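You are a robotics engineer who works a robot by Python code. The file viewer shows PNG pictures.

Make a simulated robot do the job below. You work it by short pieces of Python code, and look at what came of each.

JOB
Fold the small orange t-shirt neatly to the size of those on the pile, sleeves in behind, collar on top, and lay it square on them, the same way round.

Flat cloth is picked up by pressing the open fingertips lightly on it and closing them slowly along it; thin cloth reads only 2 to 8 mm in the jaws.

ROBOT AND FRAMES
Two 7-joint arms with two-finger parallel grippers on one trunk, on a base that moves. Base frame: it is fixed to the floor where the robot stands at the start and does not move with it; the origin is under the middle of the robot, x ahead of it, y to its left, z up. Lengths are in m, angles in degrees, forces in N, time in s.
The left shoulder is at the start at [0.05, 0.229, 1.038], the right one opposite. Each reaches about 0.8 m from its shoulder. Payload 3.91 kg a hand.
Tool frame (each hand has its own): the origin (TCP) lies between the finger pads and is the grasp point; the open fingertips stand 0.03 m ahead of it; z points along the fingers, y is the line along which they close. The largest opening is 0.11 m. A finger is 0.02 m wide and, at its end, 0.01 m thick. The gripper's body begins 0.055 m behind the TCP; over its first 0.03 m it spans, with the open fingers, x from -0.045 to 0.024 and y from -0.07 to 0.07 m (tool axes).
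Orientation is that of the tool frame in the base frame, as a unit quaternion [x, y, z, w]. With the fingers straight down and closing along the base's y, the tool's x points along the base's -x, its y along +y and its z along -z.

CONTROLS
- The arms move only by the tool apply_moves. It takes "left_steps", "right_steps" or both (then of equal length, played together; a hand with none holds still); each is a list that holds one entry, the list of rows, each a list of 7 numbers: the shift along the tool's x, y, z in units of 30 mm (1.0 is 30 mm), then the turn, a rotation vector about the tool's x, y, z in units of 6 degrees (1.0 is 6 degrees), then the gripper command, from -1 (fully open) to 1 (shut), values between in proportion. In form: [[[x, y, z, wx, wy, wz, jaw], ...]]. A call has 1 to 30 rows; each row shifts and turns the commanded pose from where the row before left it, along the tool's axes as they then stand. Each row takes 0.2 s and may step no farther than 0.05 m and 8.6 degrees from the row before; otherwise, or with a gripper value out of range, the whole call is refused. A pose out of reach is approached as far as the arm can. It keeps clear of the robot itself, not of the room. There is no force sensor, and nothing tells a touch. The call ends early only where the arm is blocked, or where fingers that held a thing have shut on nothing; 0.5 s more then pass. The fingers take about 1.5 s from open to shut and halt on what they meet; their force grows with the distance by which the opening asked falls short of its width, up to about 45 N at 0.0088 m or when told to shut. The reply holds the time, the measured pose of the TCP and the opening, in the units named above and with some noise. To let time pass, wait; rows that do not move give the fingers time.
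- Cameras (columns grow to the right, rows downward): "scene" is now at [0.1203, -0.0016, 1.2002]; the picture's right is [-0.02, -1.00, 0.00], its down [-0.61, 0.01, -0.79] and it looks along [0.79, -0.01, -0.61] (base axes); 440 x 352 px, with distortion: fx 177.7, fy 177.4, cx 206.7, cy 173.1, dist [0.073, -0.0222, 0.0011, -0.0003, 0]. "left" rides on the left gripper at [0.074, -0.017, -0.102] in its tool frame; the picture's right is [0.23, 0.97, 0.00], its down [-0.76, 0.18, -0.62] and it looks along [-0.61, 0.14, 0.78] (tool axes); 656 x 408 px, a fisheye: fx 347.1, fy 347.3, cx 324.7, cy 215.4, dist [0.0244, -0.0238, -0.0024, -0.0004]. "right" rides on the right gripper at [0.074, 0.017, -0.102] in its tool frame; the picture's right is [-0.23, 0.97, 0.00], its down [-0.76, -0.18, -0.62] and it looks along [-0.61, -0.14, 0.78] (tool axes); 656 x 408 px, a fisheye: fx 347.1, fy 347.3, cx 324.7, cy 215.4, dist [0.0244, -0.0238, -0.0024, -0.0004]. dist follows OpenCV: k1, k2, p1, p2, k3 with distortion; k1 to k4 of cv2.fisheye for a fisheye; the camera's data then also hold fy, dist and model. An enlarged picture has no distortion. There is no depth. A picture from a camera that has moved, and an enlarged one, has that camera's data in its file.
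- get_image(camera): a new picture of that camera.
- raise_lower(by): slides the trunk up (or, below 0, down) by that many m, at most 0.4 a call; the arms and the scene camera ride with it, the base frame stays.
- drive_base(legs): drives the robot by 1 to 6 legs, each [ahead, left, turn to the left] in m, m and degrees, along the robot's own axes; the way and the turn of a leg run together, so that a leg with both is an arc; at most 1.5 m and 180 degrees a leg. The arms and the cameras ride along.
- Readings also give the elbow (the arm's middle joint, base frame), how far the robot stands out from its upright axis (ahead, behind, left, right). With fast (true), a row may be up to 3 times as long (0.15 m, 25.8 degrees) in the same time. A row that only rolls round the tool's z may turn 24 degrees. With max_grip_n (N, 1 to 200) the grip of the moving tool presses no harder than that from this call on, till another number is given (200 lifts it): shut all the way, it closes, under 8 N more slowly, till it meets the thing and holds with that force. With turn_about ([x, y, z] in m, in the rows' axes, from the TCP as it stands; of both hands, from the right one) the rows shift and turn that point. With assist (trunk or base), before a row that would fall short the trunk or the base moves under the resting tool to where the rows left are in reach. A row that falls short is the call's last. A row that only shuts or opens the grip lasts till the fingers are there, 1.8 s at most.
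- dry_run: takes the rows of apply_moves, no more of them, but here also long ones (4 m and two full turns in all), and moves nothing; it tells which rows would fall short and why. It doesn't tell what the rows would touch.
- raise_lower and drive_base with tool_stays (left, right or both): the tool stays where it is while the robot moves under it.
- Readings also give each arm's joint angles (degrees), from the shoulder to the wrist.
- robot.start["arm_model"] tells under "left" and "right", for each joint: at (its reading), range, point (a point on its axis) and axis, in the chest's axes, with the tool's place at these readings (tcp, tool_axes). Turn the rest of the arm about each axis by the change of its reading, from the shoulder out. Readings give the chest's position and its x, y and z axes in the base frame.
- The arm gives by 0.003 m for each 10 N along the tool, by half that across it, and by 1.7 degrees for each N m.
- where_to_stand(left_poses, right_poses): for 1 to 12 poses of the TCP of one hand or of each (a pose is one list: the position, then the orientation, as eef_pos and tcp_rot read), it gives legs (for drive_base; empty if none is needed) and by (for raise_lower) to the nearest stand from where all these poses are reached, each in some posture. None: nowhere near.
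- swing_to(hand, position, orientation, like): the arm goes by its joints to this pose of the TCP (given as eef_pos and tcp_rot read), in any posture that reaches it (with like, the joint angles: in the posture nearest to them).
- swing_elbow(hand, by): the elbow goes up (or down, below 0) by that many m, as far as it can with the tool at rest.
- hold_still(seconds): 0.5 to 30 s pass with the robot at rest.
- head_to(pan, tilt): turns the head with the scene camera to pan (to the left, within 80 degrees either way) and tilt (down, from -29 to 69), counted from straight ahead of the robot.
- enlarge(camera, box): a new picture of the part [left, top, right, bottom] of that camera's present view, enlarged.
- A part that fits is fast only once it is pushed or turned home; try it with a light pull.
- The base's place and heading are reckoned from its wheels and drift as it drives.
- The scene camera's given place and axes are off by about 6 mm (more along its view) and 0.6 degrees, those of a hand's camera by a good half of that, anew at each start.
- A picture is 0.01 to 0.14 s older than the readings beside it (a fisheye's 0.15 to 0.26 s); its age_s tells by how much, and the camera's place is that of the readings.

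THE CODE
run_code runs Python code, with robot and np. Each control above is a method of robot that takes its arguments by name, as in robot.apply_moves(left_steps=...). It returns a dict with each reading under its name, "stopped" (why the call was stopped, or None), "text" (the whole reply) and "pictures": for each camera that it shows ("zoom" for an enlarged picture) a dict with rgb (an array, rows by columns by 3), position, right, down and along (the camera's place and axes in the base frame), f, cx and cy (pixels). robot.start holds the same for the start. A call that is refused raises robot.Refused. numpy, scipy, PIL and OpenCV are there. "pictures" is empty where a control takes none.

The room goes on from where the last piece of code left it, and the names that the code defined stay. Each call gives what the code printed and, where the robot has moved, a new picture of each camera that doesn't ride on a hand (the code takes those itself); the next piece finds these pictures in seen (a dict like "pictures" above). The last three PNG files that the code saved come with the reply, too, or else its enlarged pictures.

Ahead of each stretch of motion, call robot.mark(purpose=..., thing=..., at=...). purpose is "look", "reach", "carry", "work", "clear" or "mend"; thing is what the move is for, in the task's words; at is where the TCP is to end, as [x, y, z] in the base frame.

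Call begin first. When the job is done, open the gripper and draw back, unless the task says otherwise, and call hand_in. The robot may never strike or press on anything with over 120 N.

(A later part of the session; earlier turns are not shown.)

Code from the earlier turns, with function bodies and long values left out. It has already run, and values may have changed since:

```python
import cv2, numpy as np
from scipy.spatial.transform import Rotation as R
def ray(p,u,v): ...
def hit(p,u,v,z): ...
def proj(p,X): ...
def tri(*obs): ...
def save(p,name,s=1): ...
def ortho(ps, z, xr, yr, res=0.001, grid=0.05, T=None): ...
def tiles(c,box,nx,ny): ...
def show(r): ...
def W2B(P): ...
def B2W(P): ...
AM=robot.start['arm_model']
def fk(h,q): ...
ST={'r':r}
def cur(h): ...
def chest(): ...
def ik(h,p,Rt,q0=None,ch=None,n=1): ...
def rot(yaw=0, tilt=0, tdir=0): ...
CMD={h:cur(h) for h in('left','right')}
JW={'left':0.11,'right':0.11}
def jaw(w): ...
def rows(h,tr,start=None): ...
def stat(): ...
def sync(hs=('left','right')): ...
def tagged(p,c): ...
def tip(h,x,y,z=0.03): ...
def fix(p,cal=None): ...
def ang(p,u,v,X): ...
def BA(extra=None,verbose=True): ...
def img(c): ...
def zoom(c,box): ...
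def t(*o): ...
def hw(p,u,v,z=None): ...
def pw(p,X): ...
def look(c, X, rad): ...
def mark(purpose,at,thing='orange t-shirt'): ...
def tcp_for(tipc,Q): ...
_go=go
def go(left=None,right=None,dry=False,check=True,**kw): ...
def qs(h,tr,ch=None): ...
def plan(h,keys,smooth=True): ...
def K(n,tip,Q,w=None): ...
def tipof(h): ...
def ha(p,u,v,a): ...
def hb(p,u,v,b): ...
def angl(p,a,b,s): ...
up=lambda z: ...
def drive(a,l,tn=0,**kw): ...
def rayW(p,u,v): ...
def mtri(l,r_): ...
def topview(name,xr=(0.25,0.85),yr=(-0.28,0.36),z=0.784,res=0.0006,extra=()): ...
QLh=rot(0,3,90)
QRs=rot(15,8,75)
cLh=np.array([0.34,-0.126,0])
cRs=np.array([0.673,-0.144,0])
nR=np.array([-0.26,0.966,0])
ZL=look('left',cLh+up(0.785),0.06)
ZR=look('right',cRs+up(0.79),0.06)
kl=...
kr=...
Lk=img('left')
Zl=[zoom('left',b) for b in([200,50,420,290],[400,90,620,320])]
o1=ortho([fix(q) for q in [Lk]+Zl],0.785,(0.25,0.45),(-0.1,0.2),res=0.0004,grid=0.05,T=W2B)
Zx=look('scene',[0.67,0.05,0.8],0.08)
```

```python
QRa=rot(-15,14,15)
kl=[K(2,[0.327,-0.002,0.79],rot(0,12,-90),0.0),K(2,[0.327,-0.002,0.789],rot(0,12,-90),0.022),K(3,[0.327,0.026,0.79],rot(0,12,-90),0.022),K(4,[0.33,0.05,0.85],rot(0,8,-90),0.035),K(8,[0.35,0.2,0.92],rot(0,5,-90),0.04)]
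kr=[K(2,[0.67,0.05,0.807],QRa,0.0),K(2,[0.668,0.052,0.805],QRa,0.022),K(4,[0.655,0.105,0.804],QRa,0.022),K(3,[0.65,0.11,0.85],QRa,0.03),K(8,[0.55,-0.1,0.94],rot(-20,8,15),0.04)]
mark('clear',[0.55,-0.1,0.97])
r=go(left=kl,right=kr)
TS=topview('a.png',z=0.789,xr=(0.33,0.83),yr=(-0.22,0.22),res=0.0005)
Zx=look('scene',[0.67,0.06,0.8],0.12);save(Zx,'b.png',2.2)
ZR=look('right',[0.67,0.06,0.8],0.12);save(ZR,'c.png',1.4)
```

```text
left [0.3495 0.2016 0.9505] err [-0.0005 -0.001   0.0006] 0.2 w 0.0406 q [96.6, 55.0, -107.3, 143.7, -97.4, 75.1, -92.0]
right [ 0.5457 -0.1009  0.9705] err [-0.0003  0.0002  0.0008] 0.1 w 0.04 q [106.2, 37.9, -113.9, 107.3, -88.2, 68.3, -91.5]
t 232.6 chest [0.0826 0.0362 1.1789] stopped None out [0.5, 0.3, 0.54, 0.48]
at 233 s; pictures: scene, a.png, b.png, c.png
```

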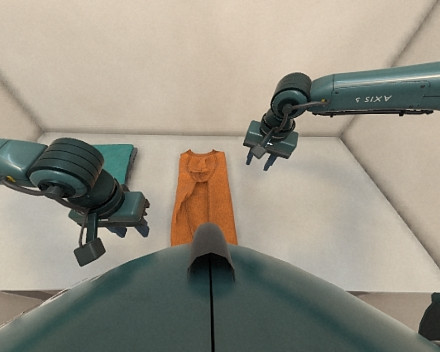

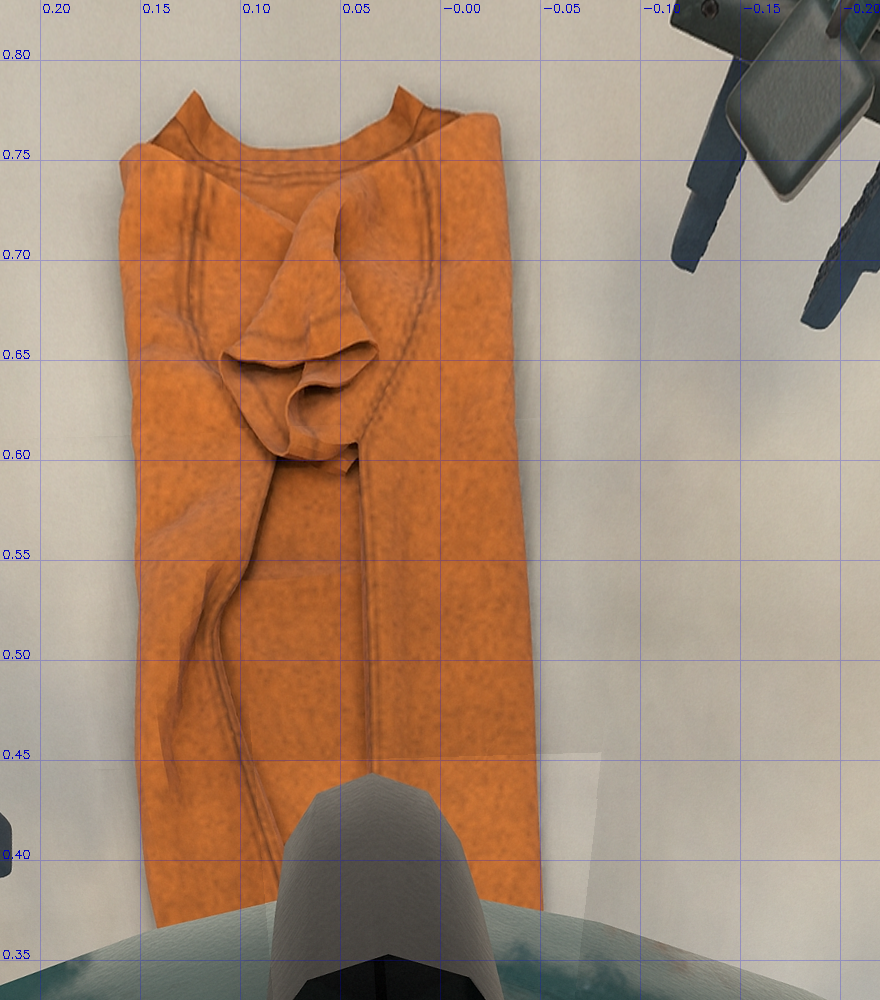

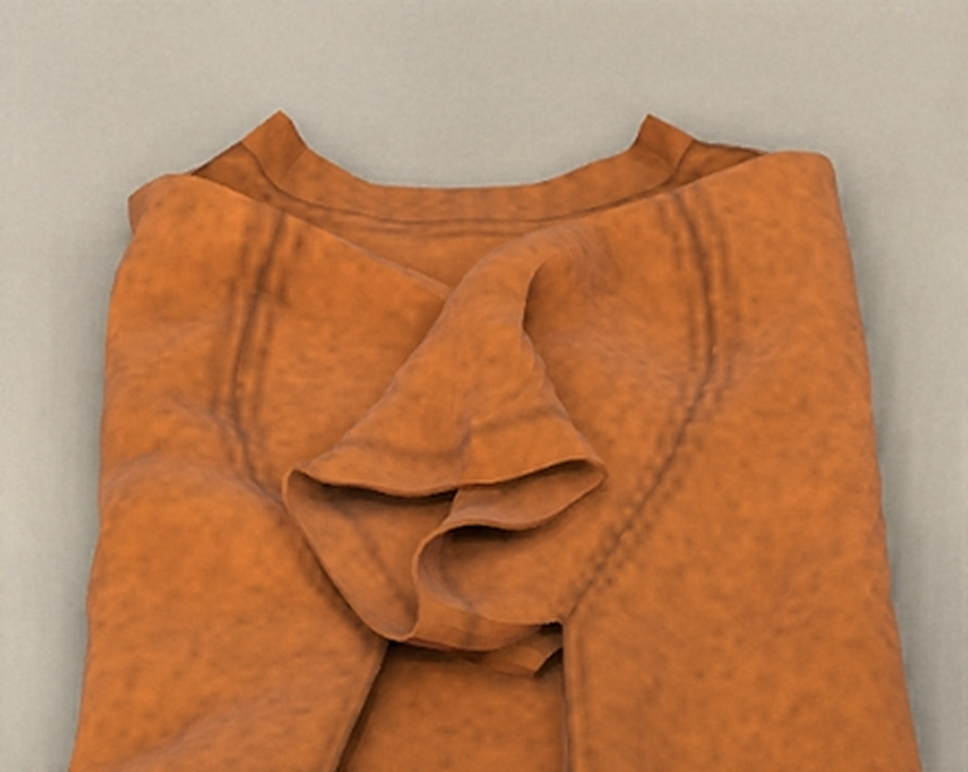

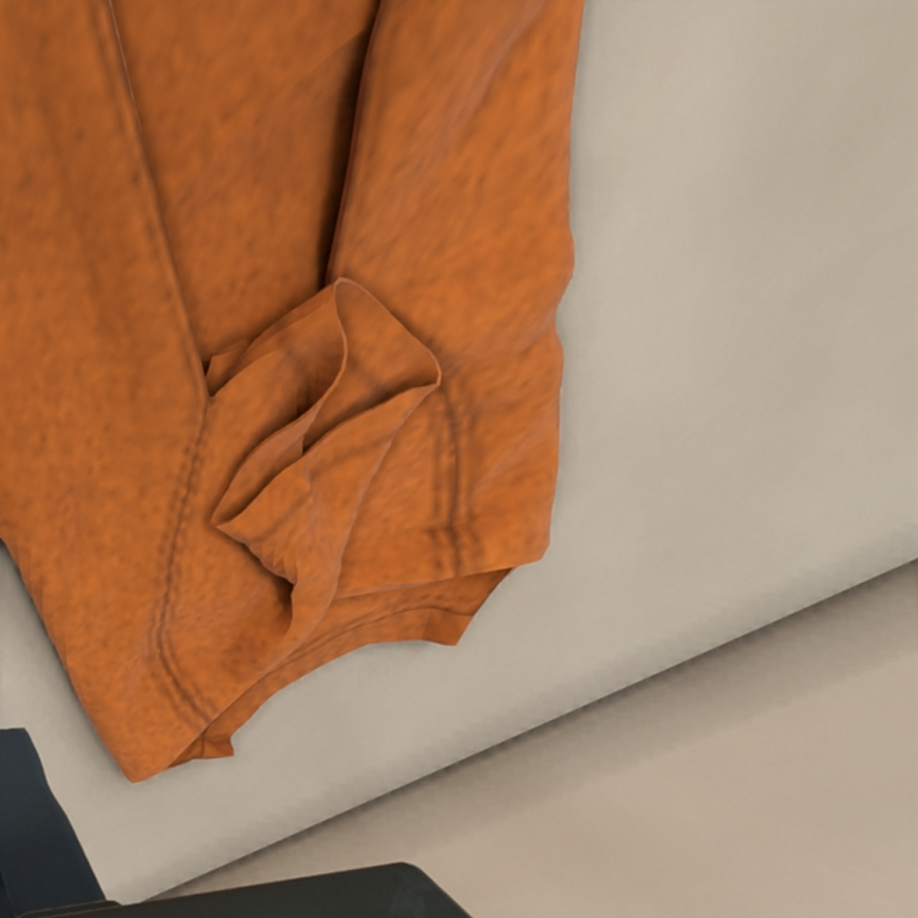

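```python
t((Zx,604/2.2,470/2.2),(ZR,216/1.4,527/1.4))
t((Zx,288/2.2,478/2.2),(ZR,440/1.4,378/1.4))
t((Zx,400/2.2,640/2.2),(ZR,340/1.4,280/1.4))
t((Zx,565/2.2,623/2.2),(ZR,208/1.4,398/1.4))
t((Zx,458/2.2,490/2.2),(ZR,303/1.4,455/1.4))
print('shoulder pts');t((Zx,672/2.2,196/2.2),(ZR,208/1.4,720/1.4));t((Zx,282/2.2,210/2.2),(ZR,455/1.4,577/1.4))
print('corners');t((Zx,828/2.2,158/2.2),(ZR,135/1.4,782/1.4));t((Zx,130/2.2,195/2.2),(ZR,546/1.4,556/1.4))
print('tips');t((Zx,651/2.2,114/2.2),(ZR,233/1.4,756/1.4));t((Zx,281/2.2,111/2.2),(ZR,457/1.4,645/1.4))
```

```text
[0.6379 0.0322 0.8102] [0.0001 0.0001]
[0.631  0.1066 0.8121] [0.0001 0.0001]
[0.5823 0.0773 0.814 ] [0.0003 0.0003]
[0.5956 0.0403 0.8044] [0.0005 0.0005]
[0.6335 0.0666 0.806 ] [0.0004 0.0004]
shoulder pts
[0.7379 0.0151 0.8031] [0.0013 0.0013]
[0.7191 0.1153 0.8122] [0.0016 0.0016]
corners
[ 0.7523 -0.0261  0.805 ] [0.001 0.001]
[0.7415 0.1582 0.7988] [0.0014 0.0014]
tips
[0.7661 0.0209 0.8062] [0.0013 0.0013]
[0.7601 0.1192 0.8095] [0.0012 0.0012]
at 233 s; pictures: none, as the robot has not moved
```

```python
stat()
p=img('scene'); save(p,'s.png',2)
topview('top.png',(0.25,0.9),(-0.25,0.65),0.79,0.001)
import inspect
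```

```text
left [0.3495 0.2016 0.9505] err [-0.0005 -0.001   0.0006] 0.2 w 0.0406 q [96.6, 55.0, -107.3, 143.7, -97.4, 75.1, -92.0]
right [ 0.5457 -0.1009  0.9705] err [-0.0003  0.0002  0.0008] 0.1 w 0.04 q [106.2, 37.9, -113.9, 107.3, -88.2, 68.3, -91.5]
t 232.6 chest [0.0826 0.0362 1.1789] stopped None out [0.5, 0.3, 0.54, 0.48]
at 233 s; pictures: s.png, top.png
```

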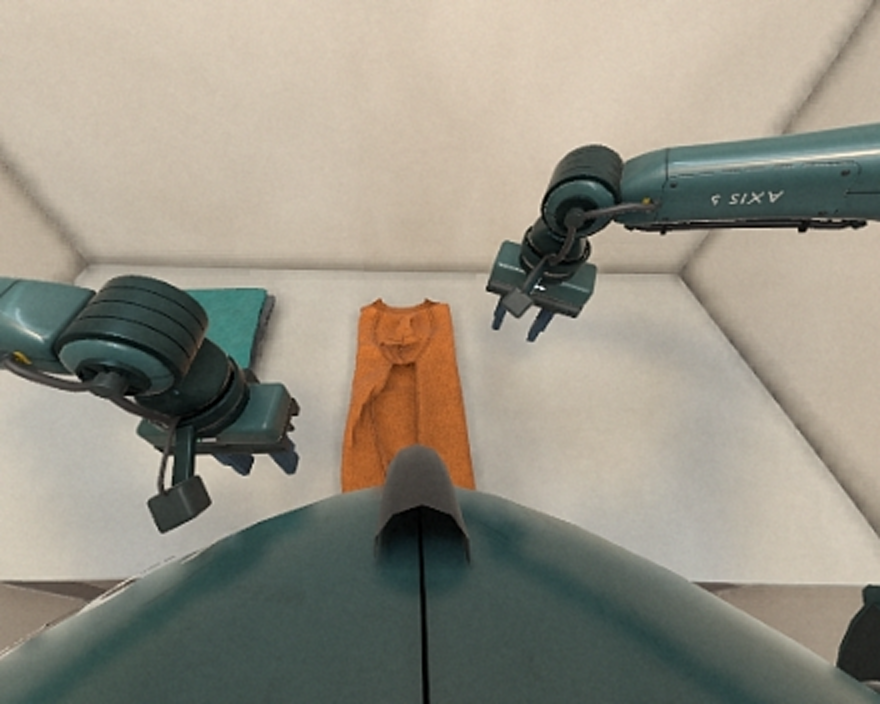

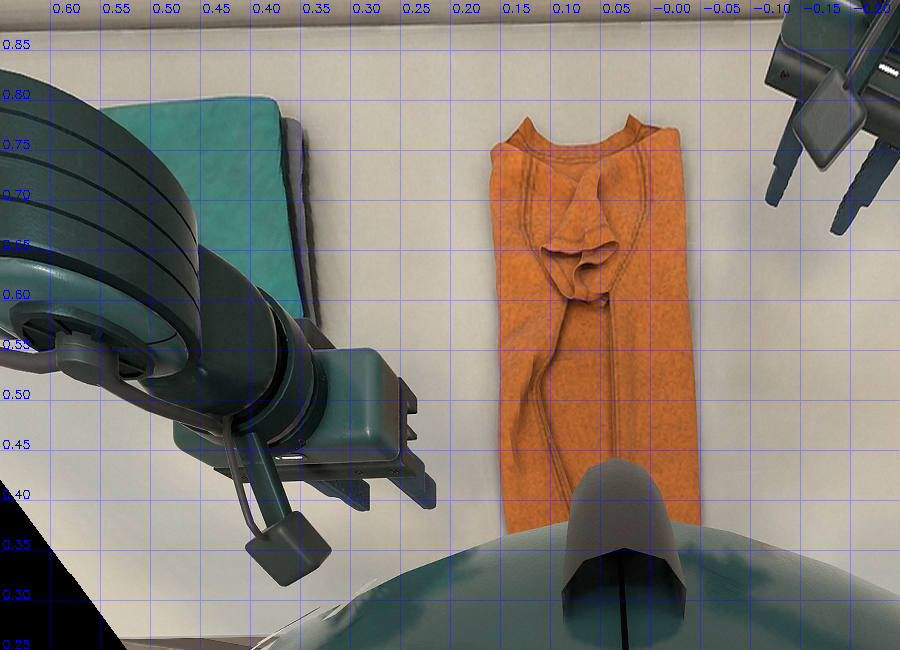

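```python
z1=look('scene',[0.66,0.06,0.8],0.13); save(z1,'a.png',1)
pl=img('left'); save(pl,'b.png',1.5)
pr=img('right'); save(pr,'c.png',1.5)
```

```text
at 233 s; pictures: a.png, b.png, c.png
```

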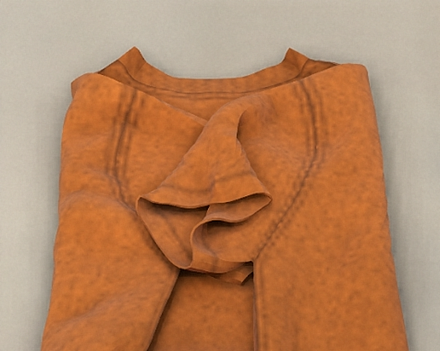

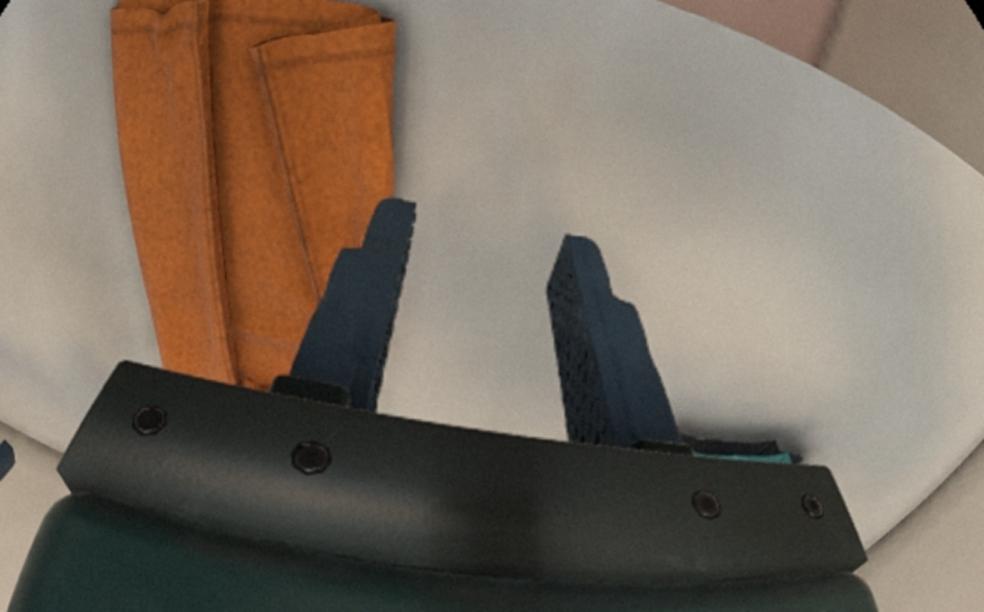

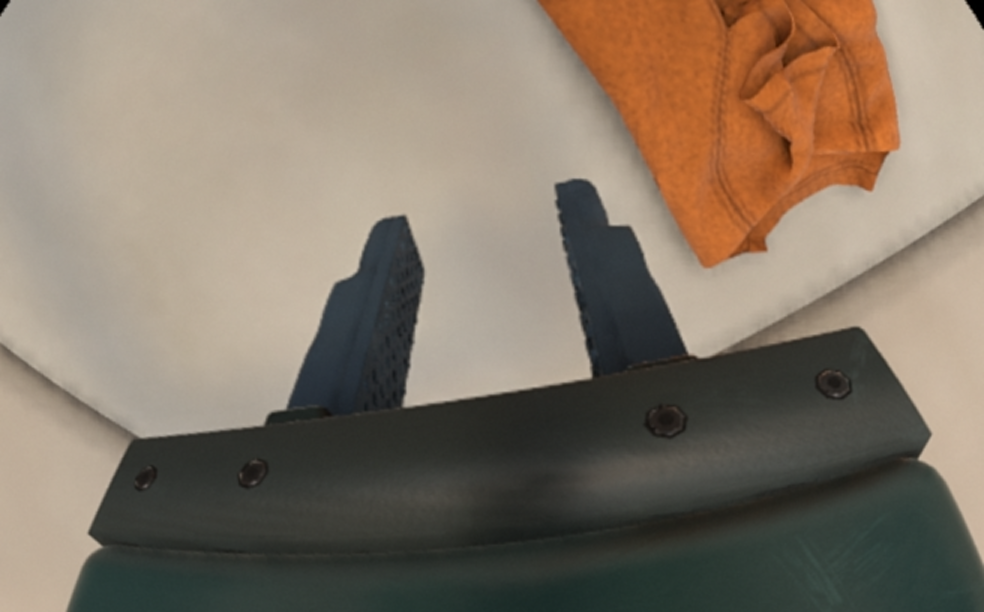

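```python
for h in ('left','right'):
    print(h,AM[h]['range'])
print(np.array(AM['left']['point']).round(3), AM['left']['tcp'])
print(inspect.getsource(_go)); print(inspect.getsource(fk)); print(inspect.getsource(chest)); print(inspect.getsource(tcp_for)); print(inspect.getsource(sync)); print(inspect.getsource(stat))
print([k for k in ST['r'].keys()])
print(ST['r']['text'])
```

```text
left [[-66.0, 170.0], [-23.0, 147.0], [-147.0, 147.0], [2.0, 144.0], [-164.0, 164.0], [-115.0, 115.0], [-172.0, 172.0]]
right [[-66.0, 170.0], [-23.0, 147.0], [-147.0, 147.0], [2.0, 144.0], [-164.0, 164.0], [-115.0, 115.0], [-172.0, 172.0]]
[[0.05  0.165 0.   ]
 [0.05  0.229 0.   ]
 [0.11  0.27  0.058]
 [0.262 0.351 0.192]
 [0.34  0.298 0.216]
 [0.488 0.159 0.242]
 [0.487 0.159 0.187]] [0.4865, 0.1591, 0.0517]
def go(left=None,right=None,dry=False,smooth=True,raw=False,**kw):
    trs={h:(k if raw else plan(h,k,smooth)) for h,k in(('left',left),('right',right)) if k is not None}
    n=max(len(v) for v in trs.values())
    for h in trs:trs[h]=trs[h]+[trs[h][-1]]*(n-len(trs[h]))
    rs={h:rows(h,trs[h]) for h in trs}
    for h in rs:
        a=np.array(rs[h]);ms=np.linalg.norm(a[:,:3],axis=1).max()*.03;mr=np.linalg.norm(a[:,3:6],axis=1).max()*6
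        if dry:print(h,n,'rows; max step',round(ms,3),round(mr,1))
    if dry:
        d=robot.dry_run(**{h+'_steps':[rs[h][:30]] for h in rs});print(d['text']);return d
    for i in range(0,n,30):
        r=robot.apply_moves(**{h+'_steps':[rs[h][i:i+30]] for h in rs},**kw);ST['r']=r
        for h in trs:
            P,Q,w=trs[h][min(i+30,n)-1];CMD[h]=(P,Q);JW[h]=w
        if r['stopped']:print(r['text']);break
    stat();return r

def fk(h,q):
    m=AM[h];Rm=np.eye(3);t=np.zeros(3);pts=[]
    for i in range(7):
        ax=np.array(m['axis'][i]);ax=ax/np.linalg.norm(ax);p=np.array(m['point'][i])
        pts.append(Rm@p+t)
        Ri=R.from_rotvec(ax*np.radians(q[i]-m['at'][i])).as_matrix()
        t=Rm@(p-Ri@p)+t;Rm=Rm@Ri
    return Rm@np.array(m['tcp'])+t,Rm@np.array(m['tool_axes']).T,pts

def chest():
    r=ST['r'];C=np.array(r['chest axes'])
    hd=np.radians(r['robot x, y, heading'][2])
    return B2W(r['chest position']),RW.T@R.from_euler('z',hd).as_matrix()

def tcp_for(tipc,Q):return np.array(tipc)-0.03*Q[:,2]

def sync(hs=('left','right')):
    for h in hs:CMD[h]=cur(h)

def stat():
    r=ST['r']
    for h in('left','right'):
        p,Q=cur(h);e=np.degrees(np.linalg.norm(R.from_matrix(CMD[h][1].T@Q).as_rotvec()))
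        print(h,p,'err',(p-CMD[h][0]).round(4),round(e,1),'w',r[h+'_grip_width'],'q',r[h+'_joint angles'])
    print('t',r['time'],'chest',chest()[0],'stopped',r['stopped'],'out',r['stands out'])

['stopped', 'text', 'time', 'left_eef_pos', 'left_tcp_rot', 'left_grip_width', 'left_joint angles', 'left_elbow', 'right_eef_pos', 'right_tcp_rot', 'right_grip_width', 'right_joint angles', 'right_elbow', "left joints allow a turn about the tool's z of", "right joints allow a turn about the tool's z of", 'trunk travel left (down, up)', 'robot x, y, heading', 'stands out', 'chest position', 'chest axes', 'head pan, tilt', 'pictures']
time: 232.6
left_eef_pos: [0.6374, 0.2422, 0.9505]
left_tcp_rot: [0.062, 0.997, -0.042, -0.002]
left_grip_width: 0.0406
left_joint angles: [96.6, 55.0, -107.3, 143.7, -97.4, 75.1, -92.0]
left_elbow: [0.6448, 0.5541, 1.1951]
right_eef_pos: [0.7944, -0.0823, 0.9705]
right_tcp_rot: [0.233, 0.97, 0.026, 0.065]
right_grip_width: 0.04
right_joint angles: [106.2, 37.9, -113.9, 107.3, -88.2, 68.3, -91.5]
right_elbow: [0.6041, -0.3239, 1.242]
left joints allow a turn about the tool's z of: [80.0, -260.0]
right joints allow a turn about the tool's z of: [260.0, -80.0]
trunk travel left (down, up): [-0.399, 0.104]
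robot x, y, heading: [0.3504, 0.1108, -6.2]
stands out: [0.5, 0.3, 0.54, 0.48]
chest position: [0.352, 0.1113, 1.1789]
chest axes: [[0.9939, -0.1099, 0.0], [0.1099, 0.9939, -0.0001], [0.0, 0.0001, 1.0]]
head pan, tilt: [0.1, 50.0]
at 233 s; pictures: none, as the robot has not moved
```

```python
def QH(h,pitch=0,inw=20,hd=0,yaw=90):
    s=1 if h=='left' else -1
    Rp=R.from_rotvec(np.array([0,-1,0])*np.radians(pitch)).as_matrix()
    return R.from_euler('z',hd,degrees=True).as_matrix()@Rp@rot(s*yaw,inw,-s*90)
print(QH('left',5).round(2))
ch=chest()[0]+np.array([-0.07,0,0])
for h,b in(('left',0.119),('right',-0.033)):
    for tip,pi in(([0.32,b,0.78],5),([0.32,b,0.9],10),([0.32,b,0.97],10),([0.35,b,0.98],10)):
        Q=QH(h,pi);q,e=ik(h,tcp_for(tip,Q),Q,ch=ch);print(h,tip,q.round(0),np.round(e,3))
```

```text
[[-0.03 -1.    0.08]
 [-0.94  0.   -0.34]
 [ 0.34 -0.09 -0.94]]
left [0.32, 0.119, 0.78] [  57.   47.  -97.  125. -129.   59.   -8.] [0.    0.001]
left [0.32, 0.119, 0.9] [  76.   50.  -94.  140. -118.   67.    0.] [0.    0.001]
left [0.32, 0.119, 0.97] [  93.   50.  -94.  142. -101.   68.    2.] [0.    0.033]
left [0.35, 0.119, 0.98] [ 96.  49. -95. 136. -96.  66.  -4.] [0.    0.001]
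right [0.32, -0.033, 0.78] [  63.   45. -103.  125. -130.   56.   -2.] [0.    0.002]
right [0.32, -0.033, 0.9] [  82.   48. -102.  140. -119.   64.    6.] [0.    0.002]
right [0.32, -0.033, 0.97] [ 102.   48. -103.  142. -100.   62.    6.] [0.002 0.465]
right [0.35, -0.033, 0.98] [ 105.   47. -105.  137.  -96.   60.    0.] [0.    0.001]
at 233 s; pictures: none, as the robot has not moved
```

```python
mark('reach',[0.32,0.119,0.81])
drive(-0.08,0,0)
print(tipof('left'),tipof('right'))
L=[K(13,[0.32,0.128,0.85],QH('left',5),0.046)]
Rr=[K(13,[0.32,-0.042,0.85],QH('right',5),0.046)]
go(left=L,right=Rr,dry=True)
```

```text
left [0.2672 0.1996 0.9505] err [0. 0. 0.] 0.0 w 0.0406 q [96.6, 54.9, -107.4, 143.6, -97.4, 75.1, -92.0]
right [ 0.4623 -0.1033  0.9704] err [0. 0. 0.] 0.0 w 0.04 q [106.1, 37.8, -113.9, 107.3, -88.2, 68.3, -91.5]
t 234.0 chest [-0.0002  0.0351  1.1788] stopped None out [0.5, 0.3, 0.54, 0.48]
[0.2673 0.1971 0.9206] [ 0.4664 -0.1022  0.9407]
left 13 rows; max step 0.011 6.9
right 13 rows; max step 0.018 5.6
every row is in reach
at 234 s; pictures: scene
```

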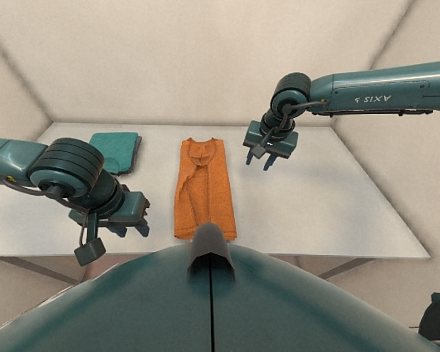

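```python
ts0=topview('top.png',(0.25,0.85),(-0.15,0.6),0.785,0.0008)
zs=look('scene',[0.35,0.045,0.785],0.14); save(zs,'a.png',2)
zp=look('scene',[0.655,0.44,0.81],0.17); save(zp,'b.png',2)
```

```text
at 234 s; pictures: top.png, a.png, b.png
```

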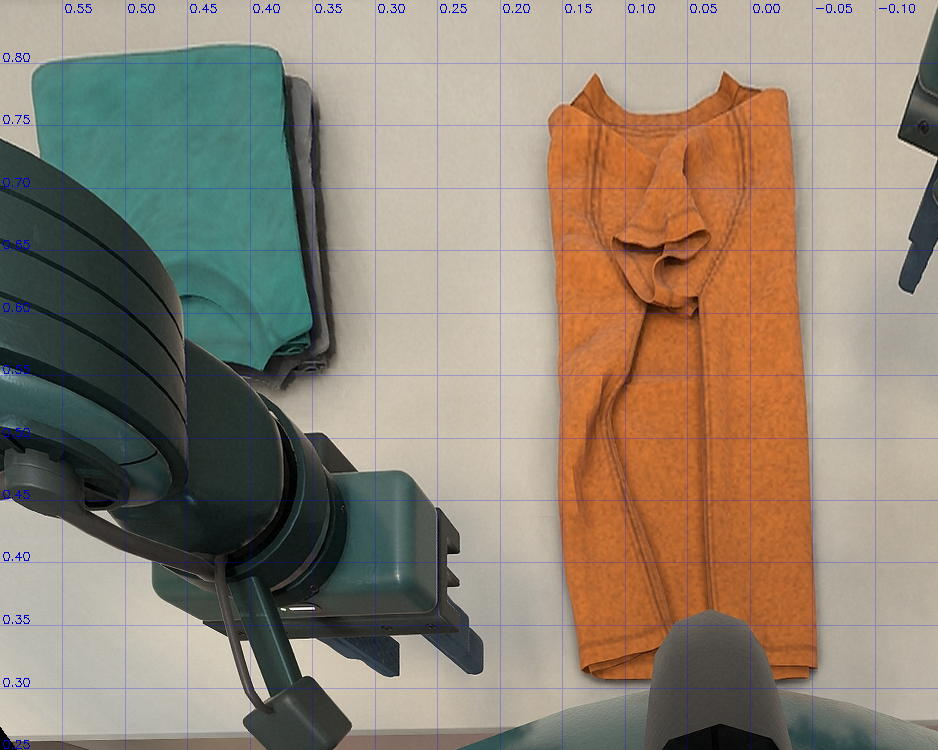

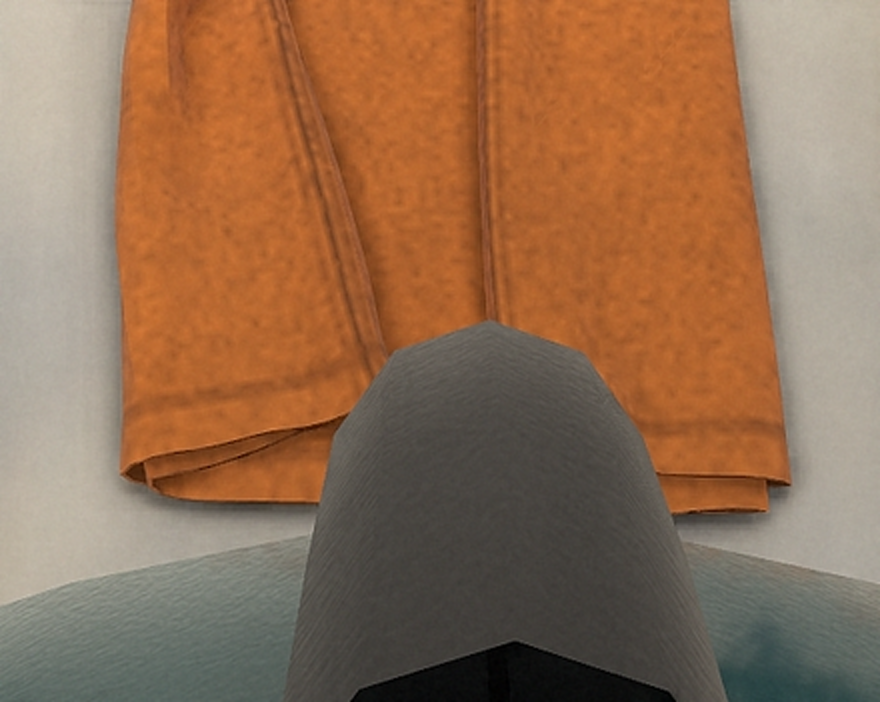

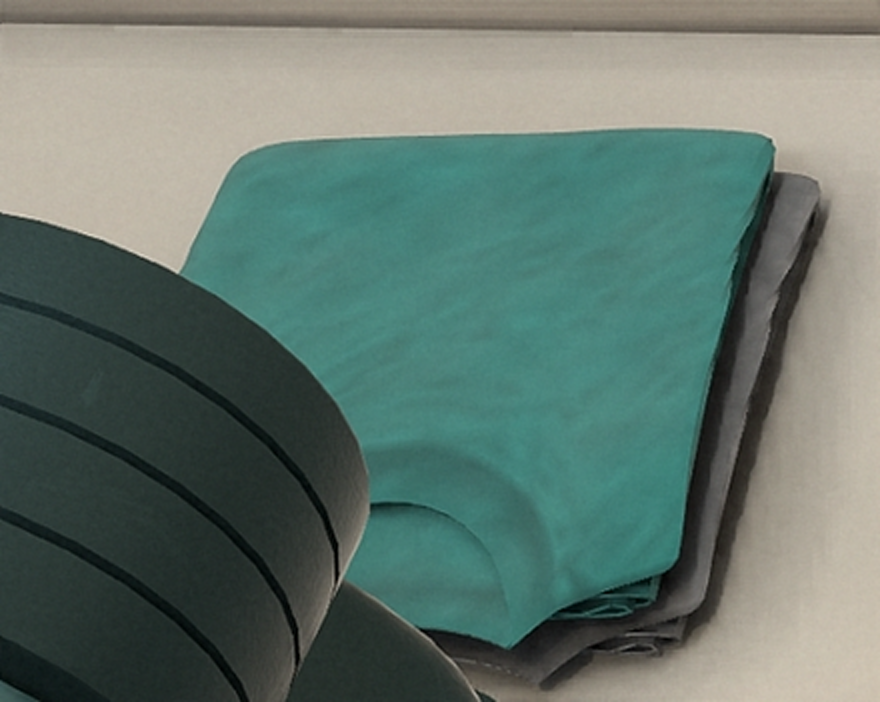

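```python
mark('reach',[0.323,0.115,0.81])
L=[K(12,[0.323,0.120,0.835],QH('left',5),0.046)]
Rr=[K(12,[0.323,-0.037,0.835],QH('right',5),0.046)]
go(left=L,right=Rr)
pl=img('left');pr=img('right')
from PIL import Image,ImageDraw
def ann(p,pts,name,scale=1.5):
    im=Image.fromarray(np.array(p['rgb']).astype(np.uint8));im=im.resize((int(im.width*scale),int(im.height*scale)),Image.LANCZOS);d=ImageDraw.Draw(im)
    for X in pts:
        u=np.array(pw(p,X))*scale;d.ellipse([u[0]-3,u[1]-3,u[0]+3,u[1]+3],outline=(0,0,255),width=2)
    im.save(name)
ann(pl,[[0.30,0.115,0.779],[0.346,0.115,0.785]],'a.png')
ann(pr,[[0.30,-0.033,0.779],[0.346,-0.033,0.785]],'b.png')
```

```text
left [0.3206 0.1301 0.8627] err [ 0.0001 -0.0001 -0.0004] 0.2 w 0.0467 q [73.4, 47.7, -102.8, 128.3, -117.6, 57.5, -5.9]
right [ 0.3203 -0.0471  0.8629] err [-0.0003  0.0002 -0.0002] 0.5 w 0.0461 q [84.2, 44.2, -115.1, 129.0, -119.0, 50.4, 2.8]
t 236.7 chest [-0.0003  0.0351  1.1793] stopped None out [0.38, 0.3, 0.51, 0.5]
at 237 s; pictures: scene, a.png, b.png
```

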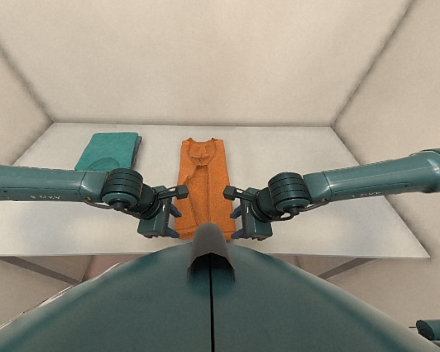

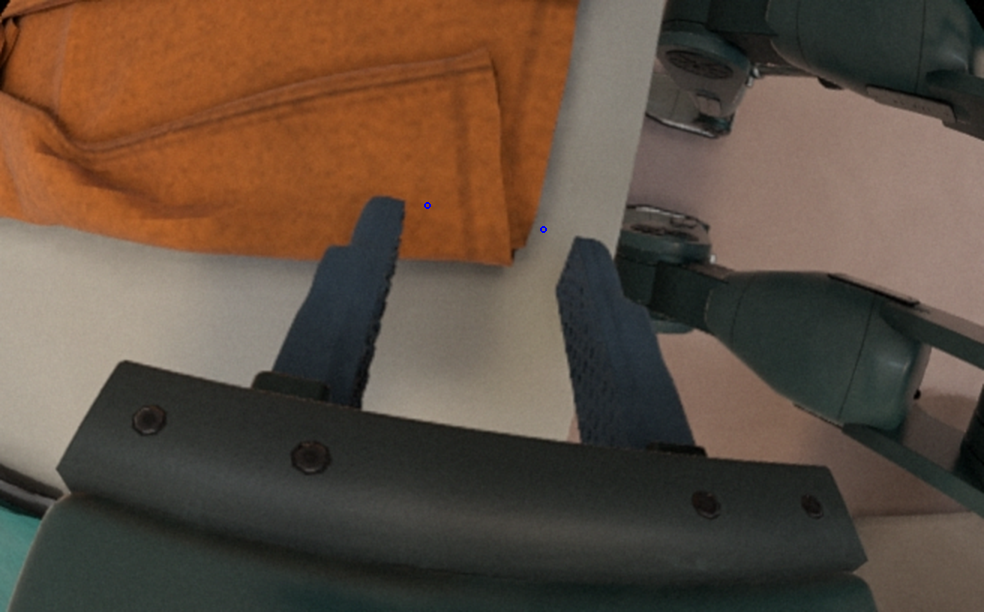

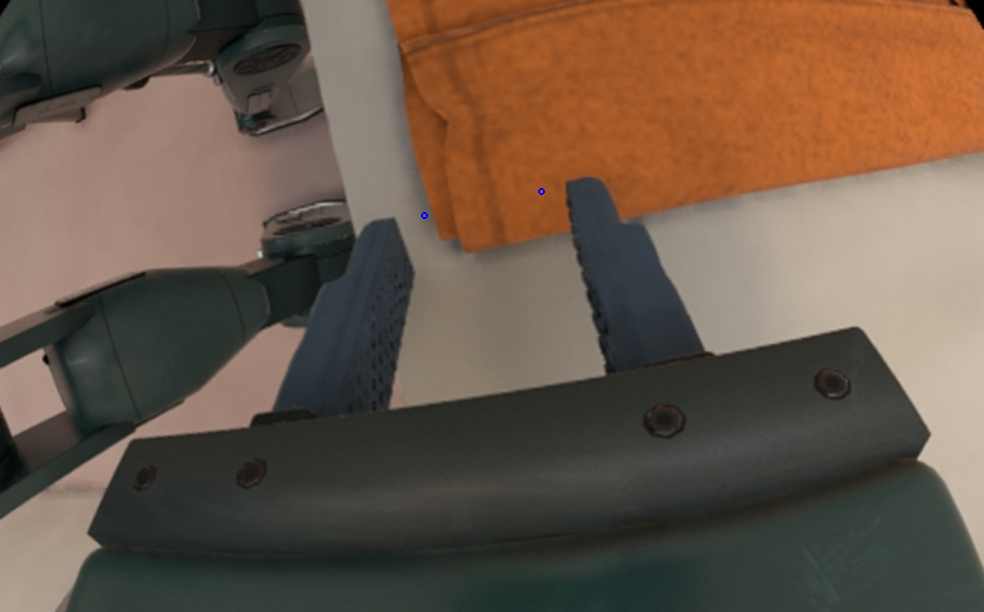

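```python
mark('reach',[0.32,0.125,0.81])
QL=QH('left',5);QR=QH('right',5)
L=[K(4,[0.320,0.115,0.790],QL,0.046),K(3,[0.320,0.115,0.7812],QL,0.046),K(1,[0.320,0.115,0.7812],QL,0.046),K(8,[0.328,0.115,0.7805],QL,0.0),(1,None,None,0.0)]
Rr=[K(4,[0.320,-0.033,0.790],QR,0.046),K(3,[0.320,-0.033,0.7812],QR,0.046),K(1,[0.320,-0.033,0.7812],QR,0.046),K(8,[0.328,-0.033,0.7805],QR,0.0),(1,None,None,0.0)]
go(left=L,right=Rr)
save(img('left'),'a.png',1.5);save(img('right'),'b.png',1.5)
```

```text
time: 240.9
left_eef_pos: [0.6024, 0.169, 0.8128]
left_tcp_rot: [-0.644, 0.743, -0.151, -0.105]
left_grip_width: 0.0113
left_joint angles: [68.4, 44.7, -106.0, 122.2, -124.1, 52.2, -5.9]
left_elbow: [0.582, 0.5219, 1.0859]
right_eef_pos: [0.5822, 0.0032, 0.8125]
right_tcp_rot: [0.731, 0.657, 0.163, -0.085]
right_grip_width: 0.0113
right_joint angles: [78.1, 41.1, -117.5, 122.4, -125.4, 46.1, 3.2]
right_elbow: [0.5091, -0.3279, 1.1181]
left joints allow a turn about the tool's z of: [200.0, -240.0]
right joints allow a turn about the tool's z of: [240.0, -200.0]
trunk travel left (down, up): [-0.398, 0.105]
robot x, y, heading: [0.2698, 0.1199, -6.4]
stands out: [0.38, 0.3, 0.5, 0.49]
chest position: [0.2692, 0.1206, 1.1778]
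chest axes: [[0.9937, -0.1121, 0.0004], [0.1121, 0.9937, 0.0], [-0.0004, 0.0001, 1.0]]
head pan, tilt: [0.1, 50.0]
stopped in row 14 (right hand): the held thing left the tool; the commanded pose is now the measured one
left [0.3239 0.1246 0.8128] err [-0.0016 -0.0007  0.0042] 0.6 w 0.0113 q [68.4, 44.7, -106.0, 122.2, -124.1, 52.2, -5.9]
right [ 0.3245 -0.0424  0.8125] err [-0.001   0.0008  0.0039] 0.6 w 0.0113 q [78.1, 41.1, -117.5, 122.4, -125.4, 46.1, 3.2]
t 240.9 chest [-0.0007  0.0351  1.1778] stopped stopped in row 14 (right hand): the held thing left the tool; the commanded pose is now the measured one out [0.38, 0.3, 0.5, 0.49]
at 241 s; pictures: scene, a.png, b.png
```

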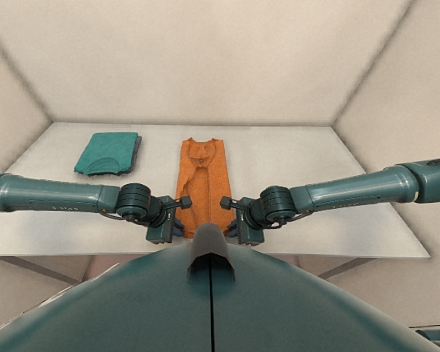

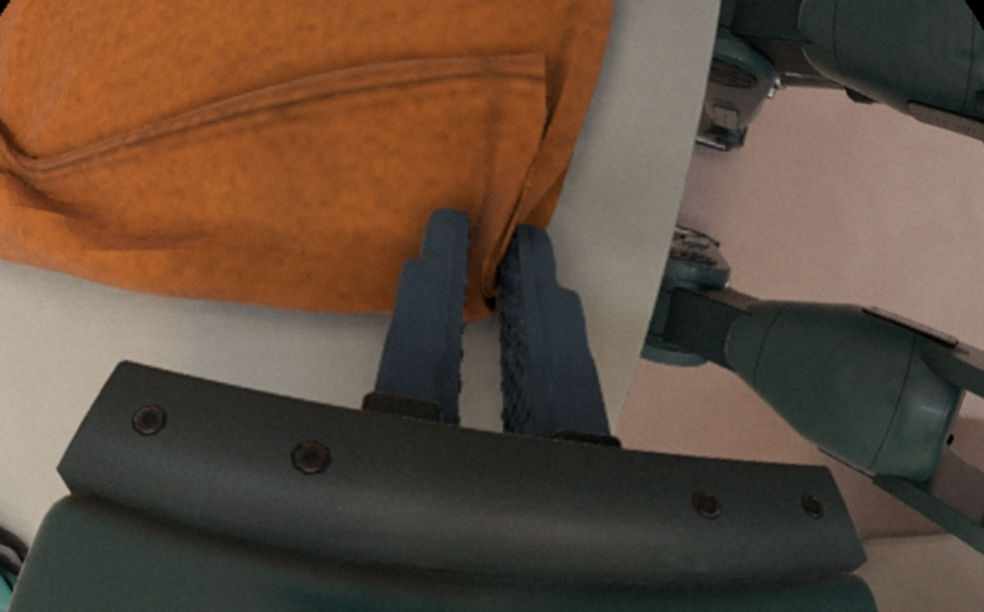

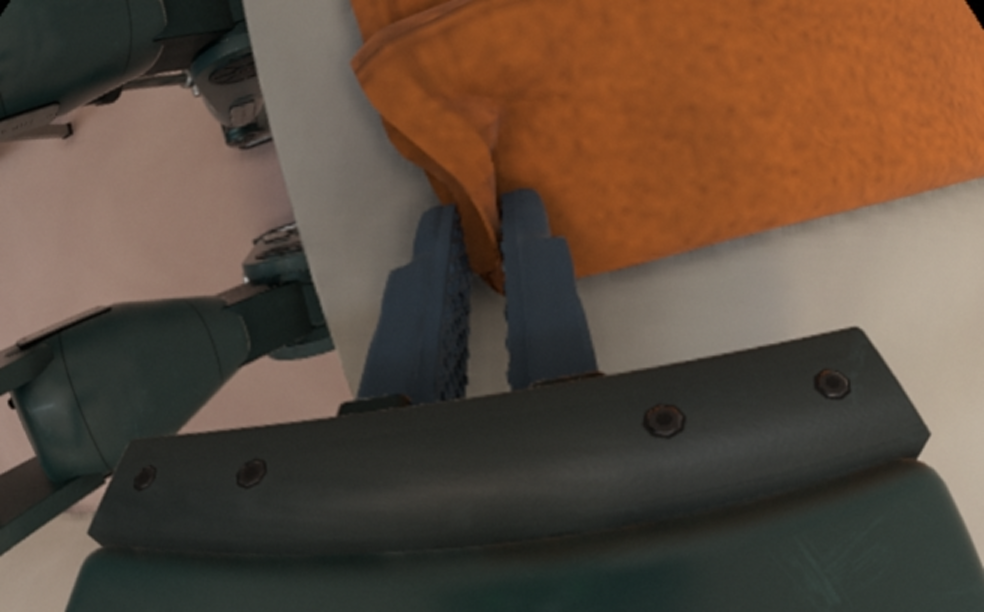

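```python
sync();JW['left']=JW['right']=0.0113
pL,QL_=CMD['left'];pR,QR_=CMD['right']
dz=np.array([0,0,-0.0015])
go(left=[(3,pL+dz,QL_,0.0),(1,None,None,0.0)],right=[(3,pR+dz,QR_,0.0),(1,None,None,0.0)])
save(zoom('left',[220,60,440,260]),'a.png',1.2);save(zoom('right',[220,60,440,260]),'b.png',1.2)
```

```text
left [0.3238 0.1241 0.8127] err [-0.0001 -0.0005  0.0014] 0.5 w 0.0035 q [68.3, 44.6, -106.1, 122.1, -124.4, 52.4, -5.9]
right [ 0.324  -0.0425  0.8122] err [-0.0005 -0.0001  0.0012] 0.1 w 0.0043 q [77.9, 41.1, -117.5, 122.4, -125.7, 46.0, 3.3]
t 242.7 chest [-0.0009  0.035   1.1781] stopped None out [0.38, 0.3, 0.5, 0.49]
at 243 s; pictures: scene, a.png, b.png
```

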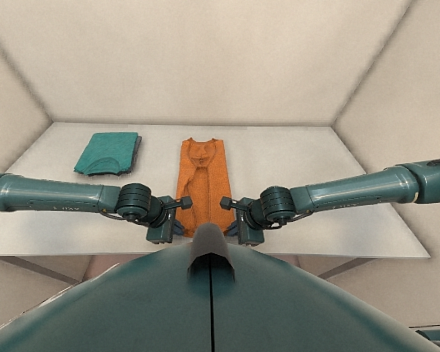

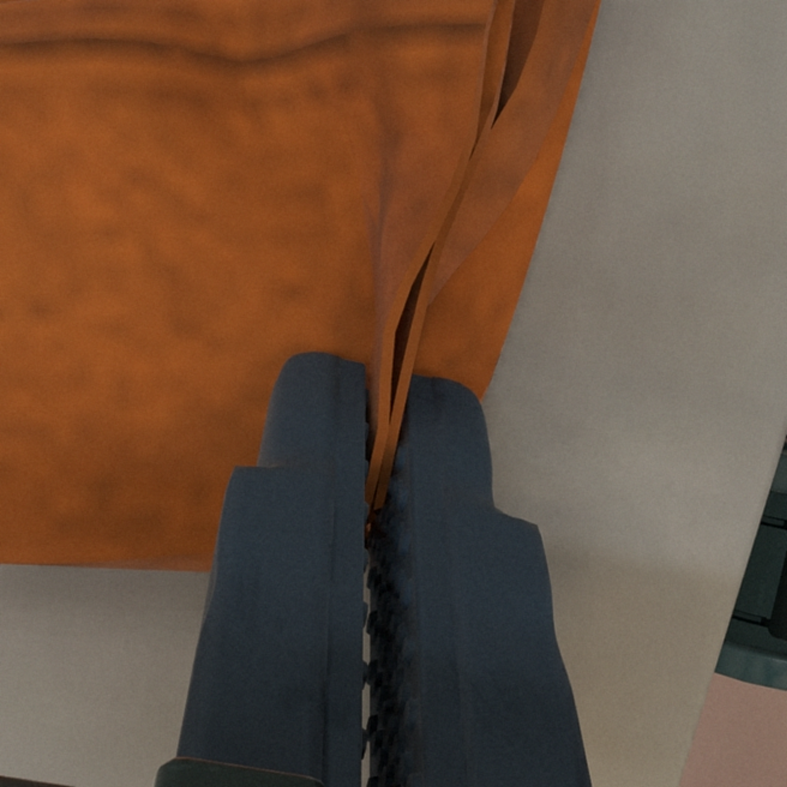

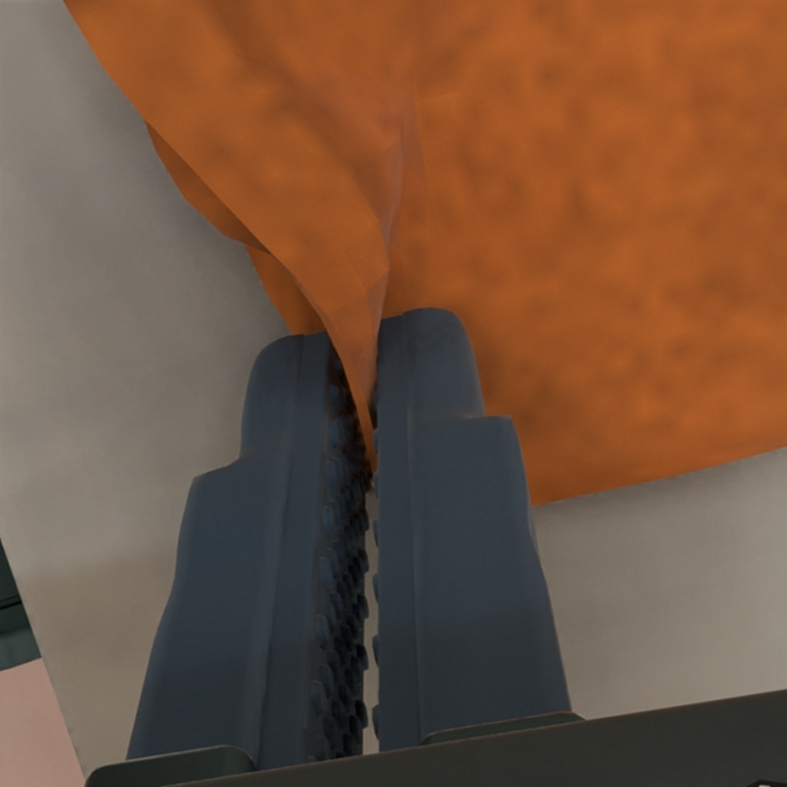

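```python
mark('work',[0.325,0.125,0.95])
QL=QH('left',5);QR=QH('right',5)
L=[K(3,[0.326,0.114,0.805],QL,0.0),K(8,[0.315,0.114,0.91],QH('left',8),0.0)]
Rr=[K(3,[0.326,-0.032,0.805],QR,0.0),K(8,[0.315,-0.032,0.91],QH('right',8),0.0)]
go(left=L,right=Rr)
save(img('left'),'a.png',1.5);save(img('right'),'b.png',1.5)
save(look('scene',[0.5,0.045,0.8],0.26),'c.png',2)
```

```text
left [0.3116 0.1241 0.9369] err [ 0.0005 -0.0001 -0.001 ] 0.3 w 0.0035 q [82.1, 48.6, -97.4, 137.2, -111.1, 64.9, -0.3]
right [ 0.3114 -0.0424  0.937 ] err [ 0.0003 -0.0001 -0.0009] 0.2 w 0.0043 q [93.6, 45.6, -109.3, 137.7, -111.1, 57.9, 6.2]
t 245.4 chest [-0.0003  0.035   1.1778] stopped None out [0.36, 0.3, 0.51, 0.51]
at 245 s; pictures: scene, a.png, b.png, c.png
```

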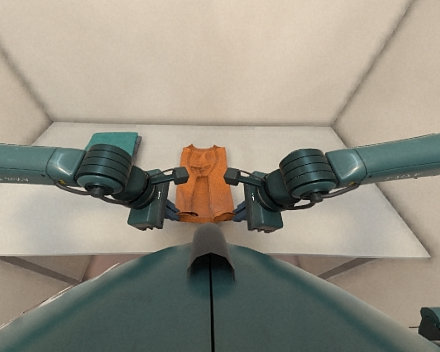

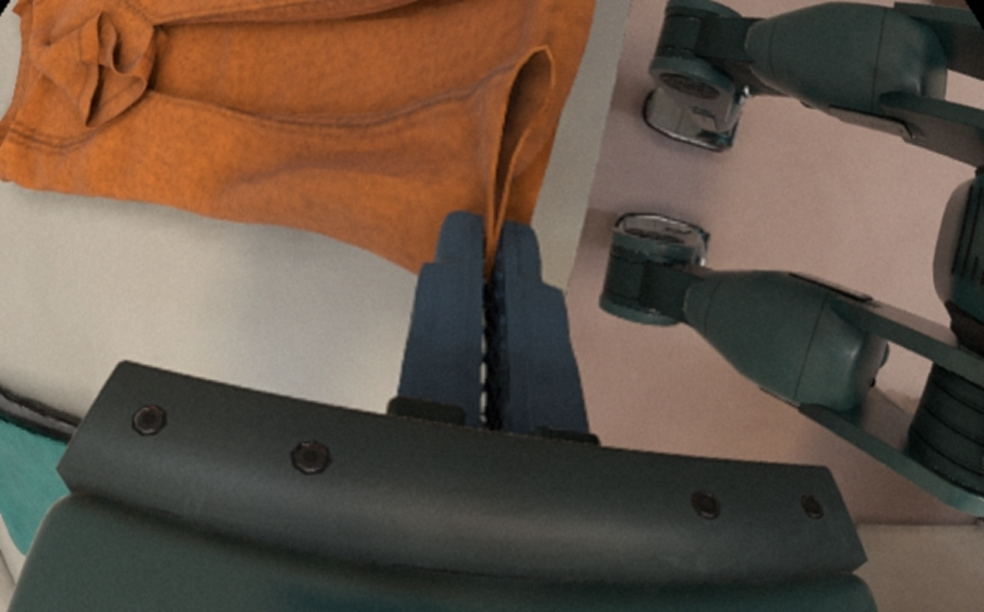

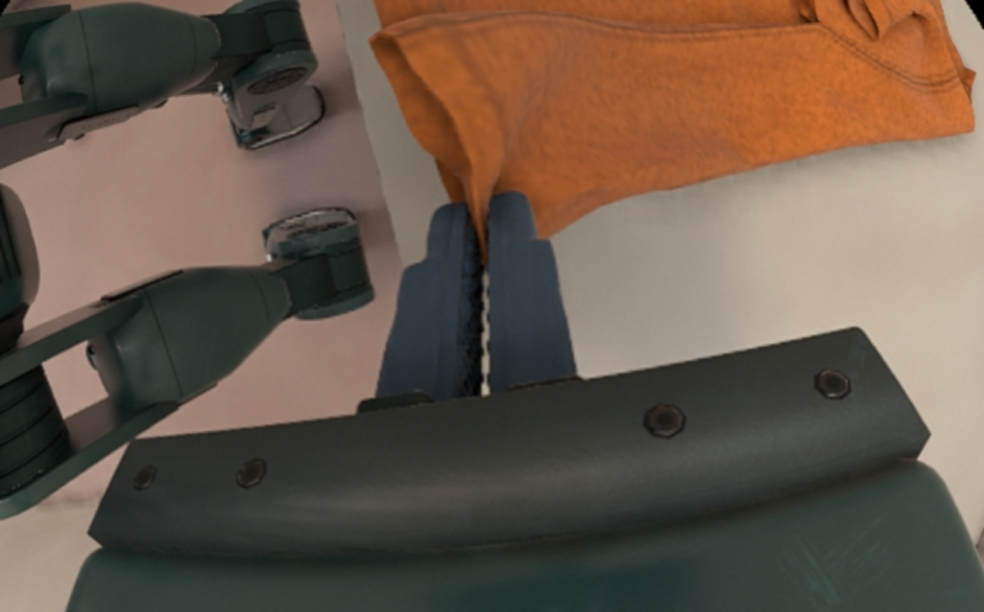

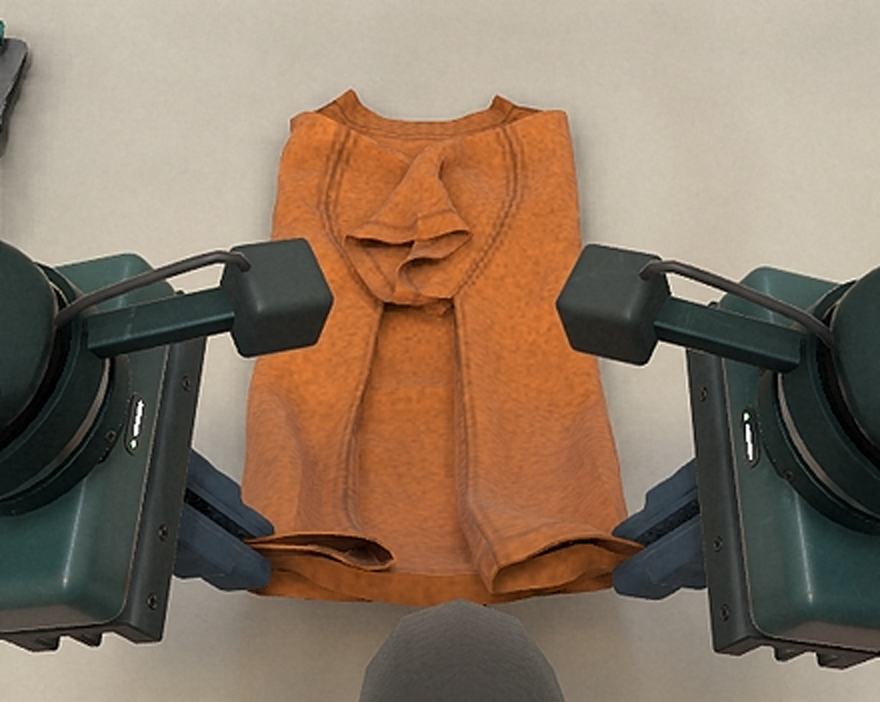

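```python
zs=look('scene',[0.66,0.06,0.8],0.125); save(zs,'a.png',2)
zl=zoom('left',[0,0,160,160]); save(zl,'b.png',1)
zr=zoom('right',[496,0,656,160]); save(zr,'c.png',1)
print(zs['rgb'].shape,zl['rgb'].shape)
```

```text
(351, 440, 3) (656, 656, 3)
at 245 s; pictures: a.png, b.png, c.png
```

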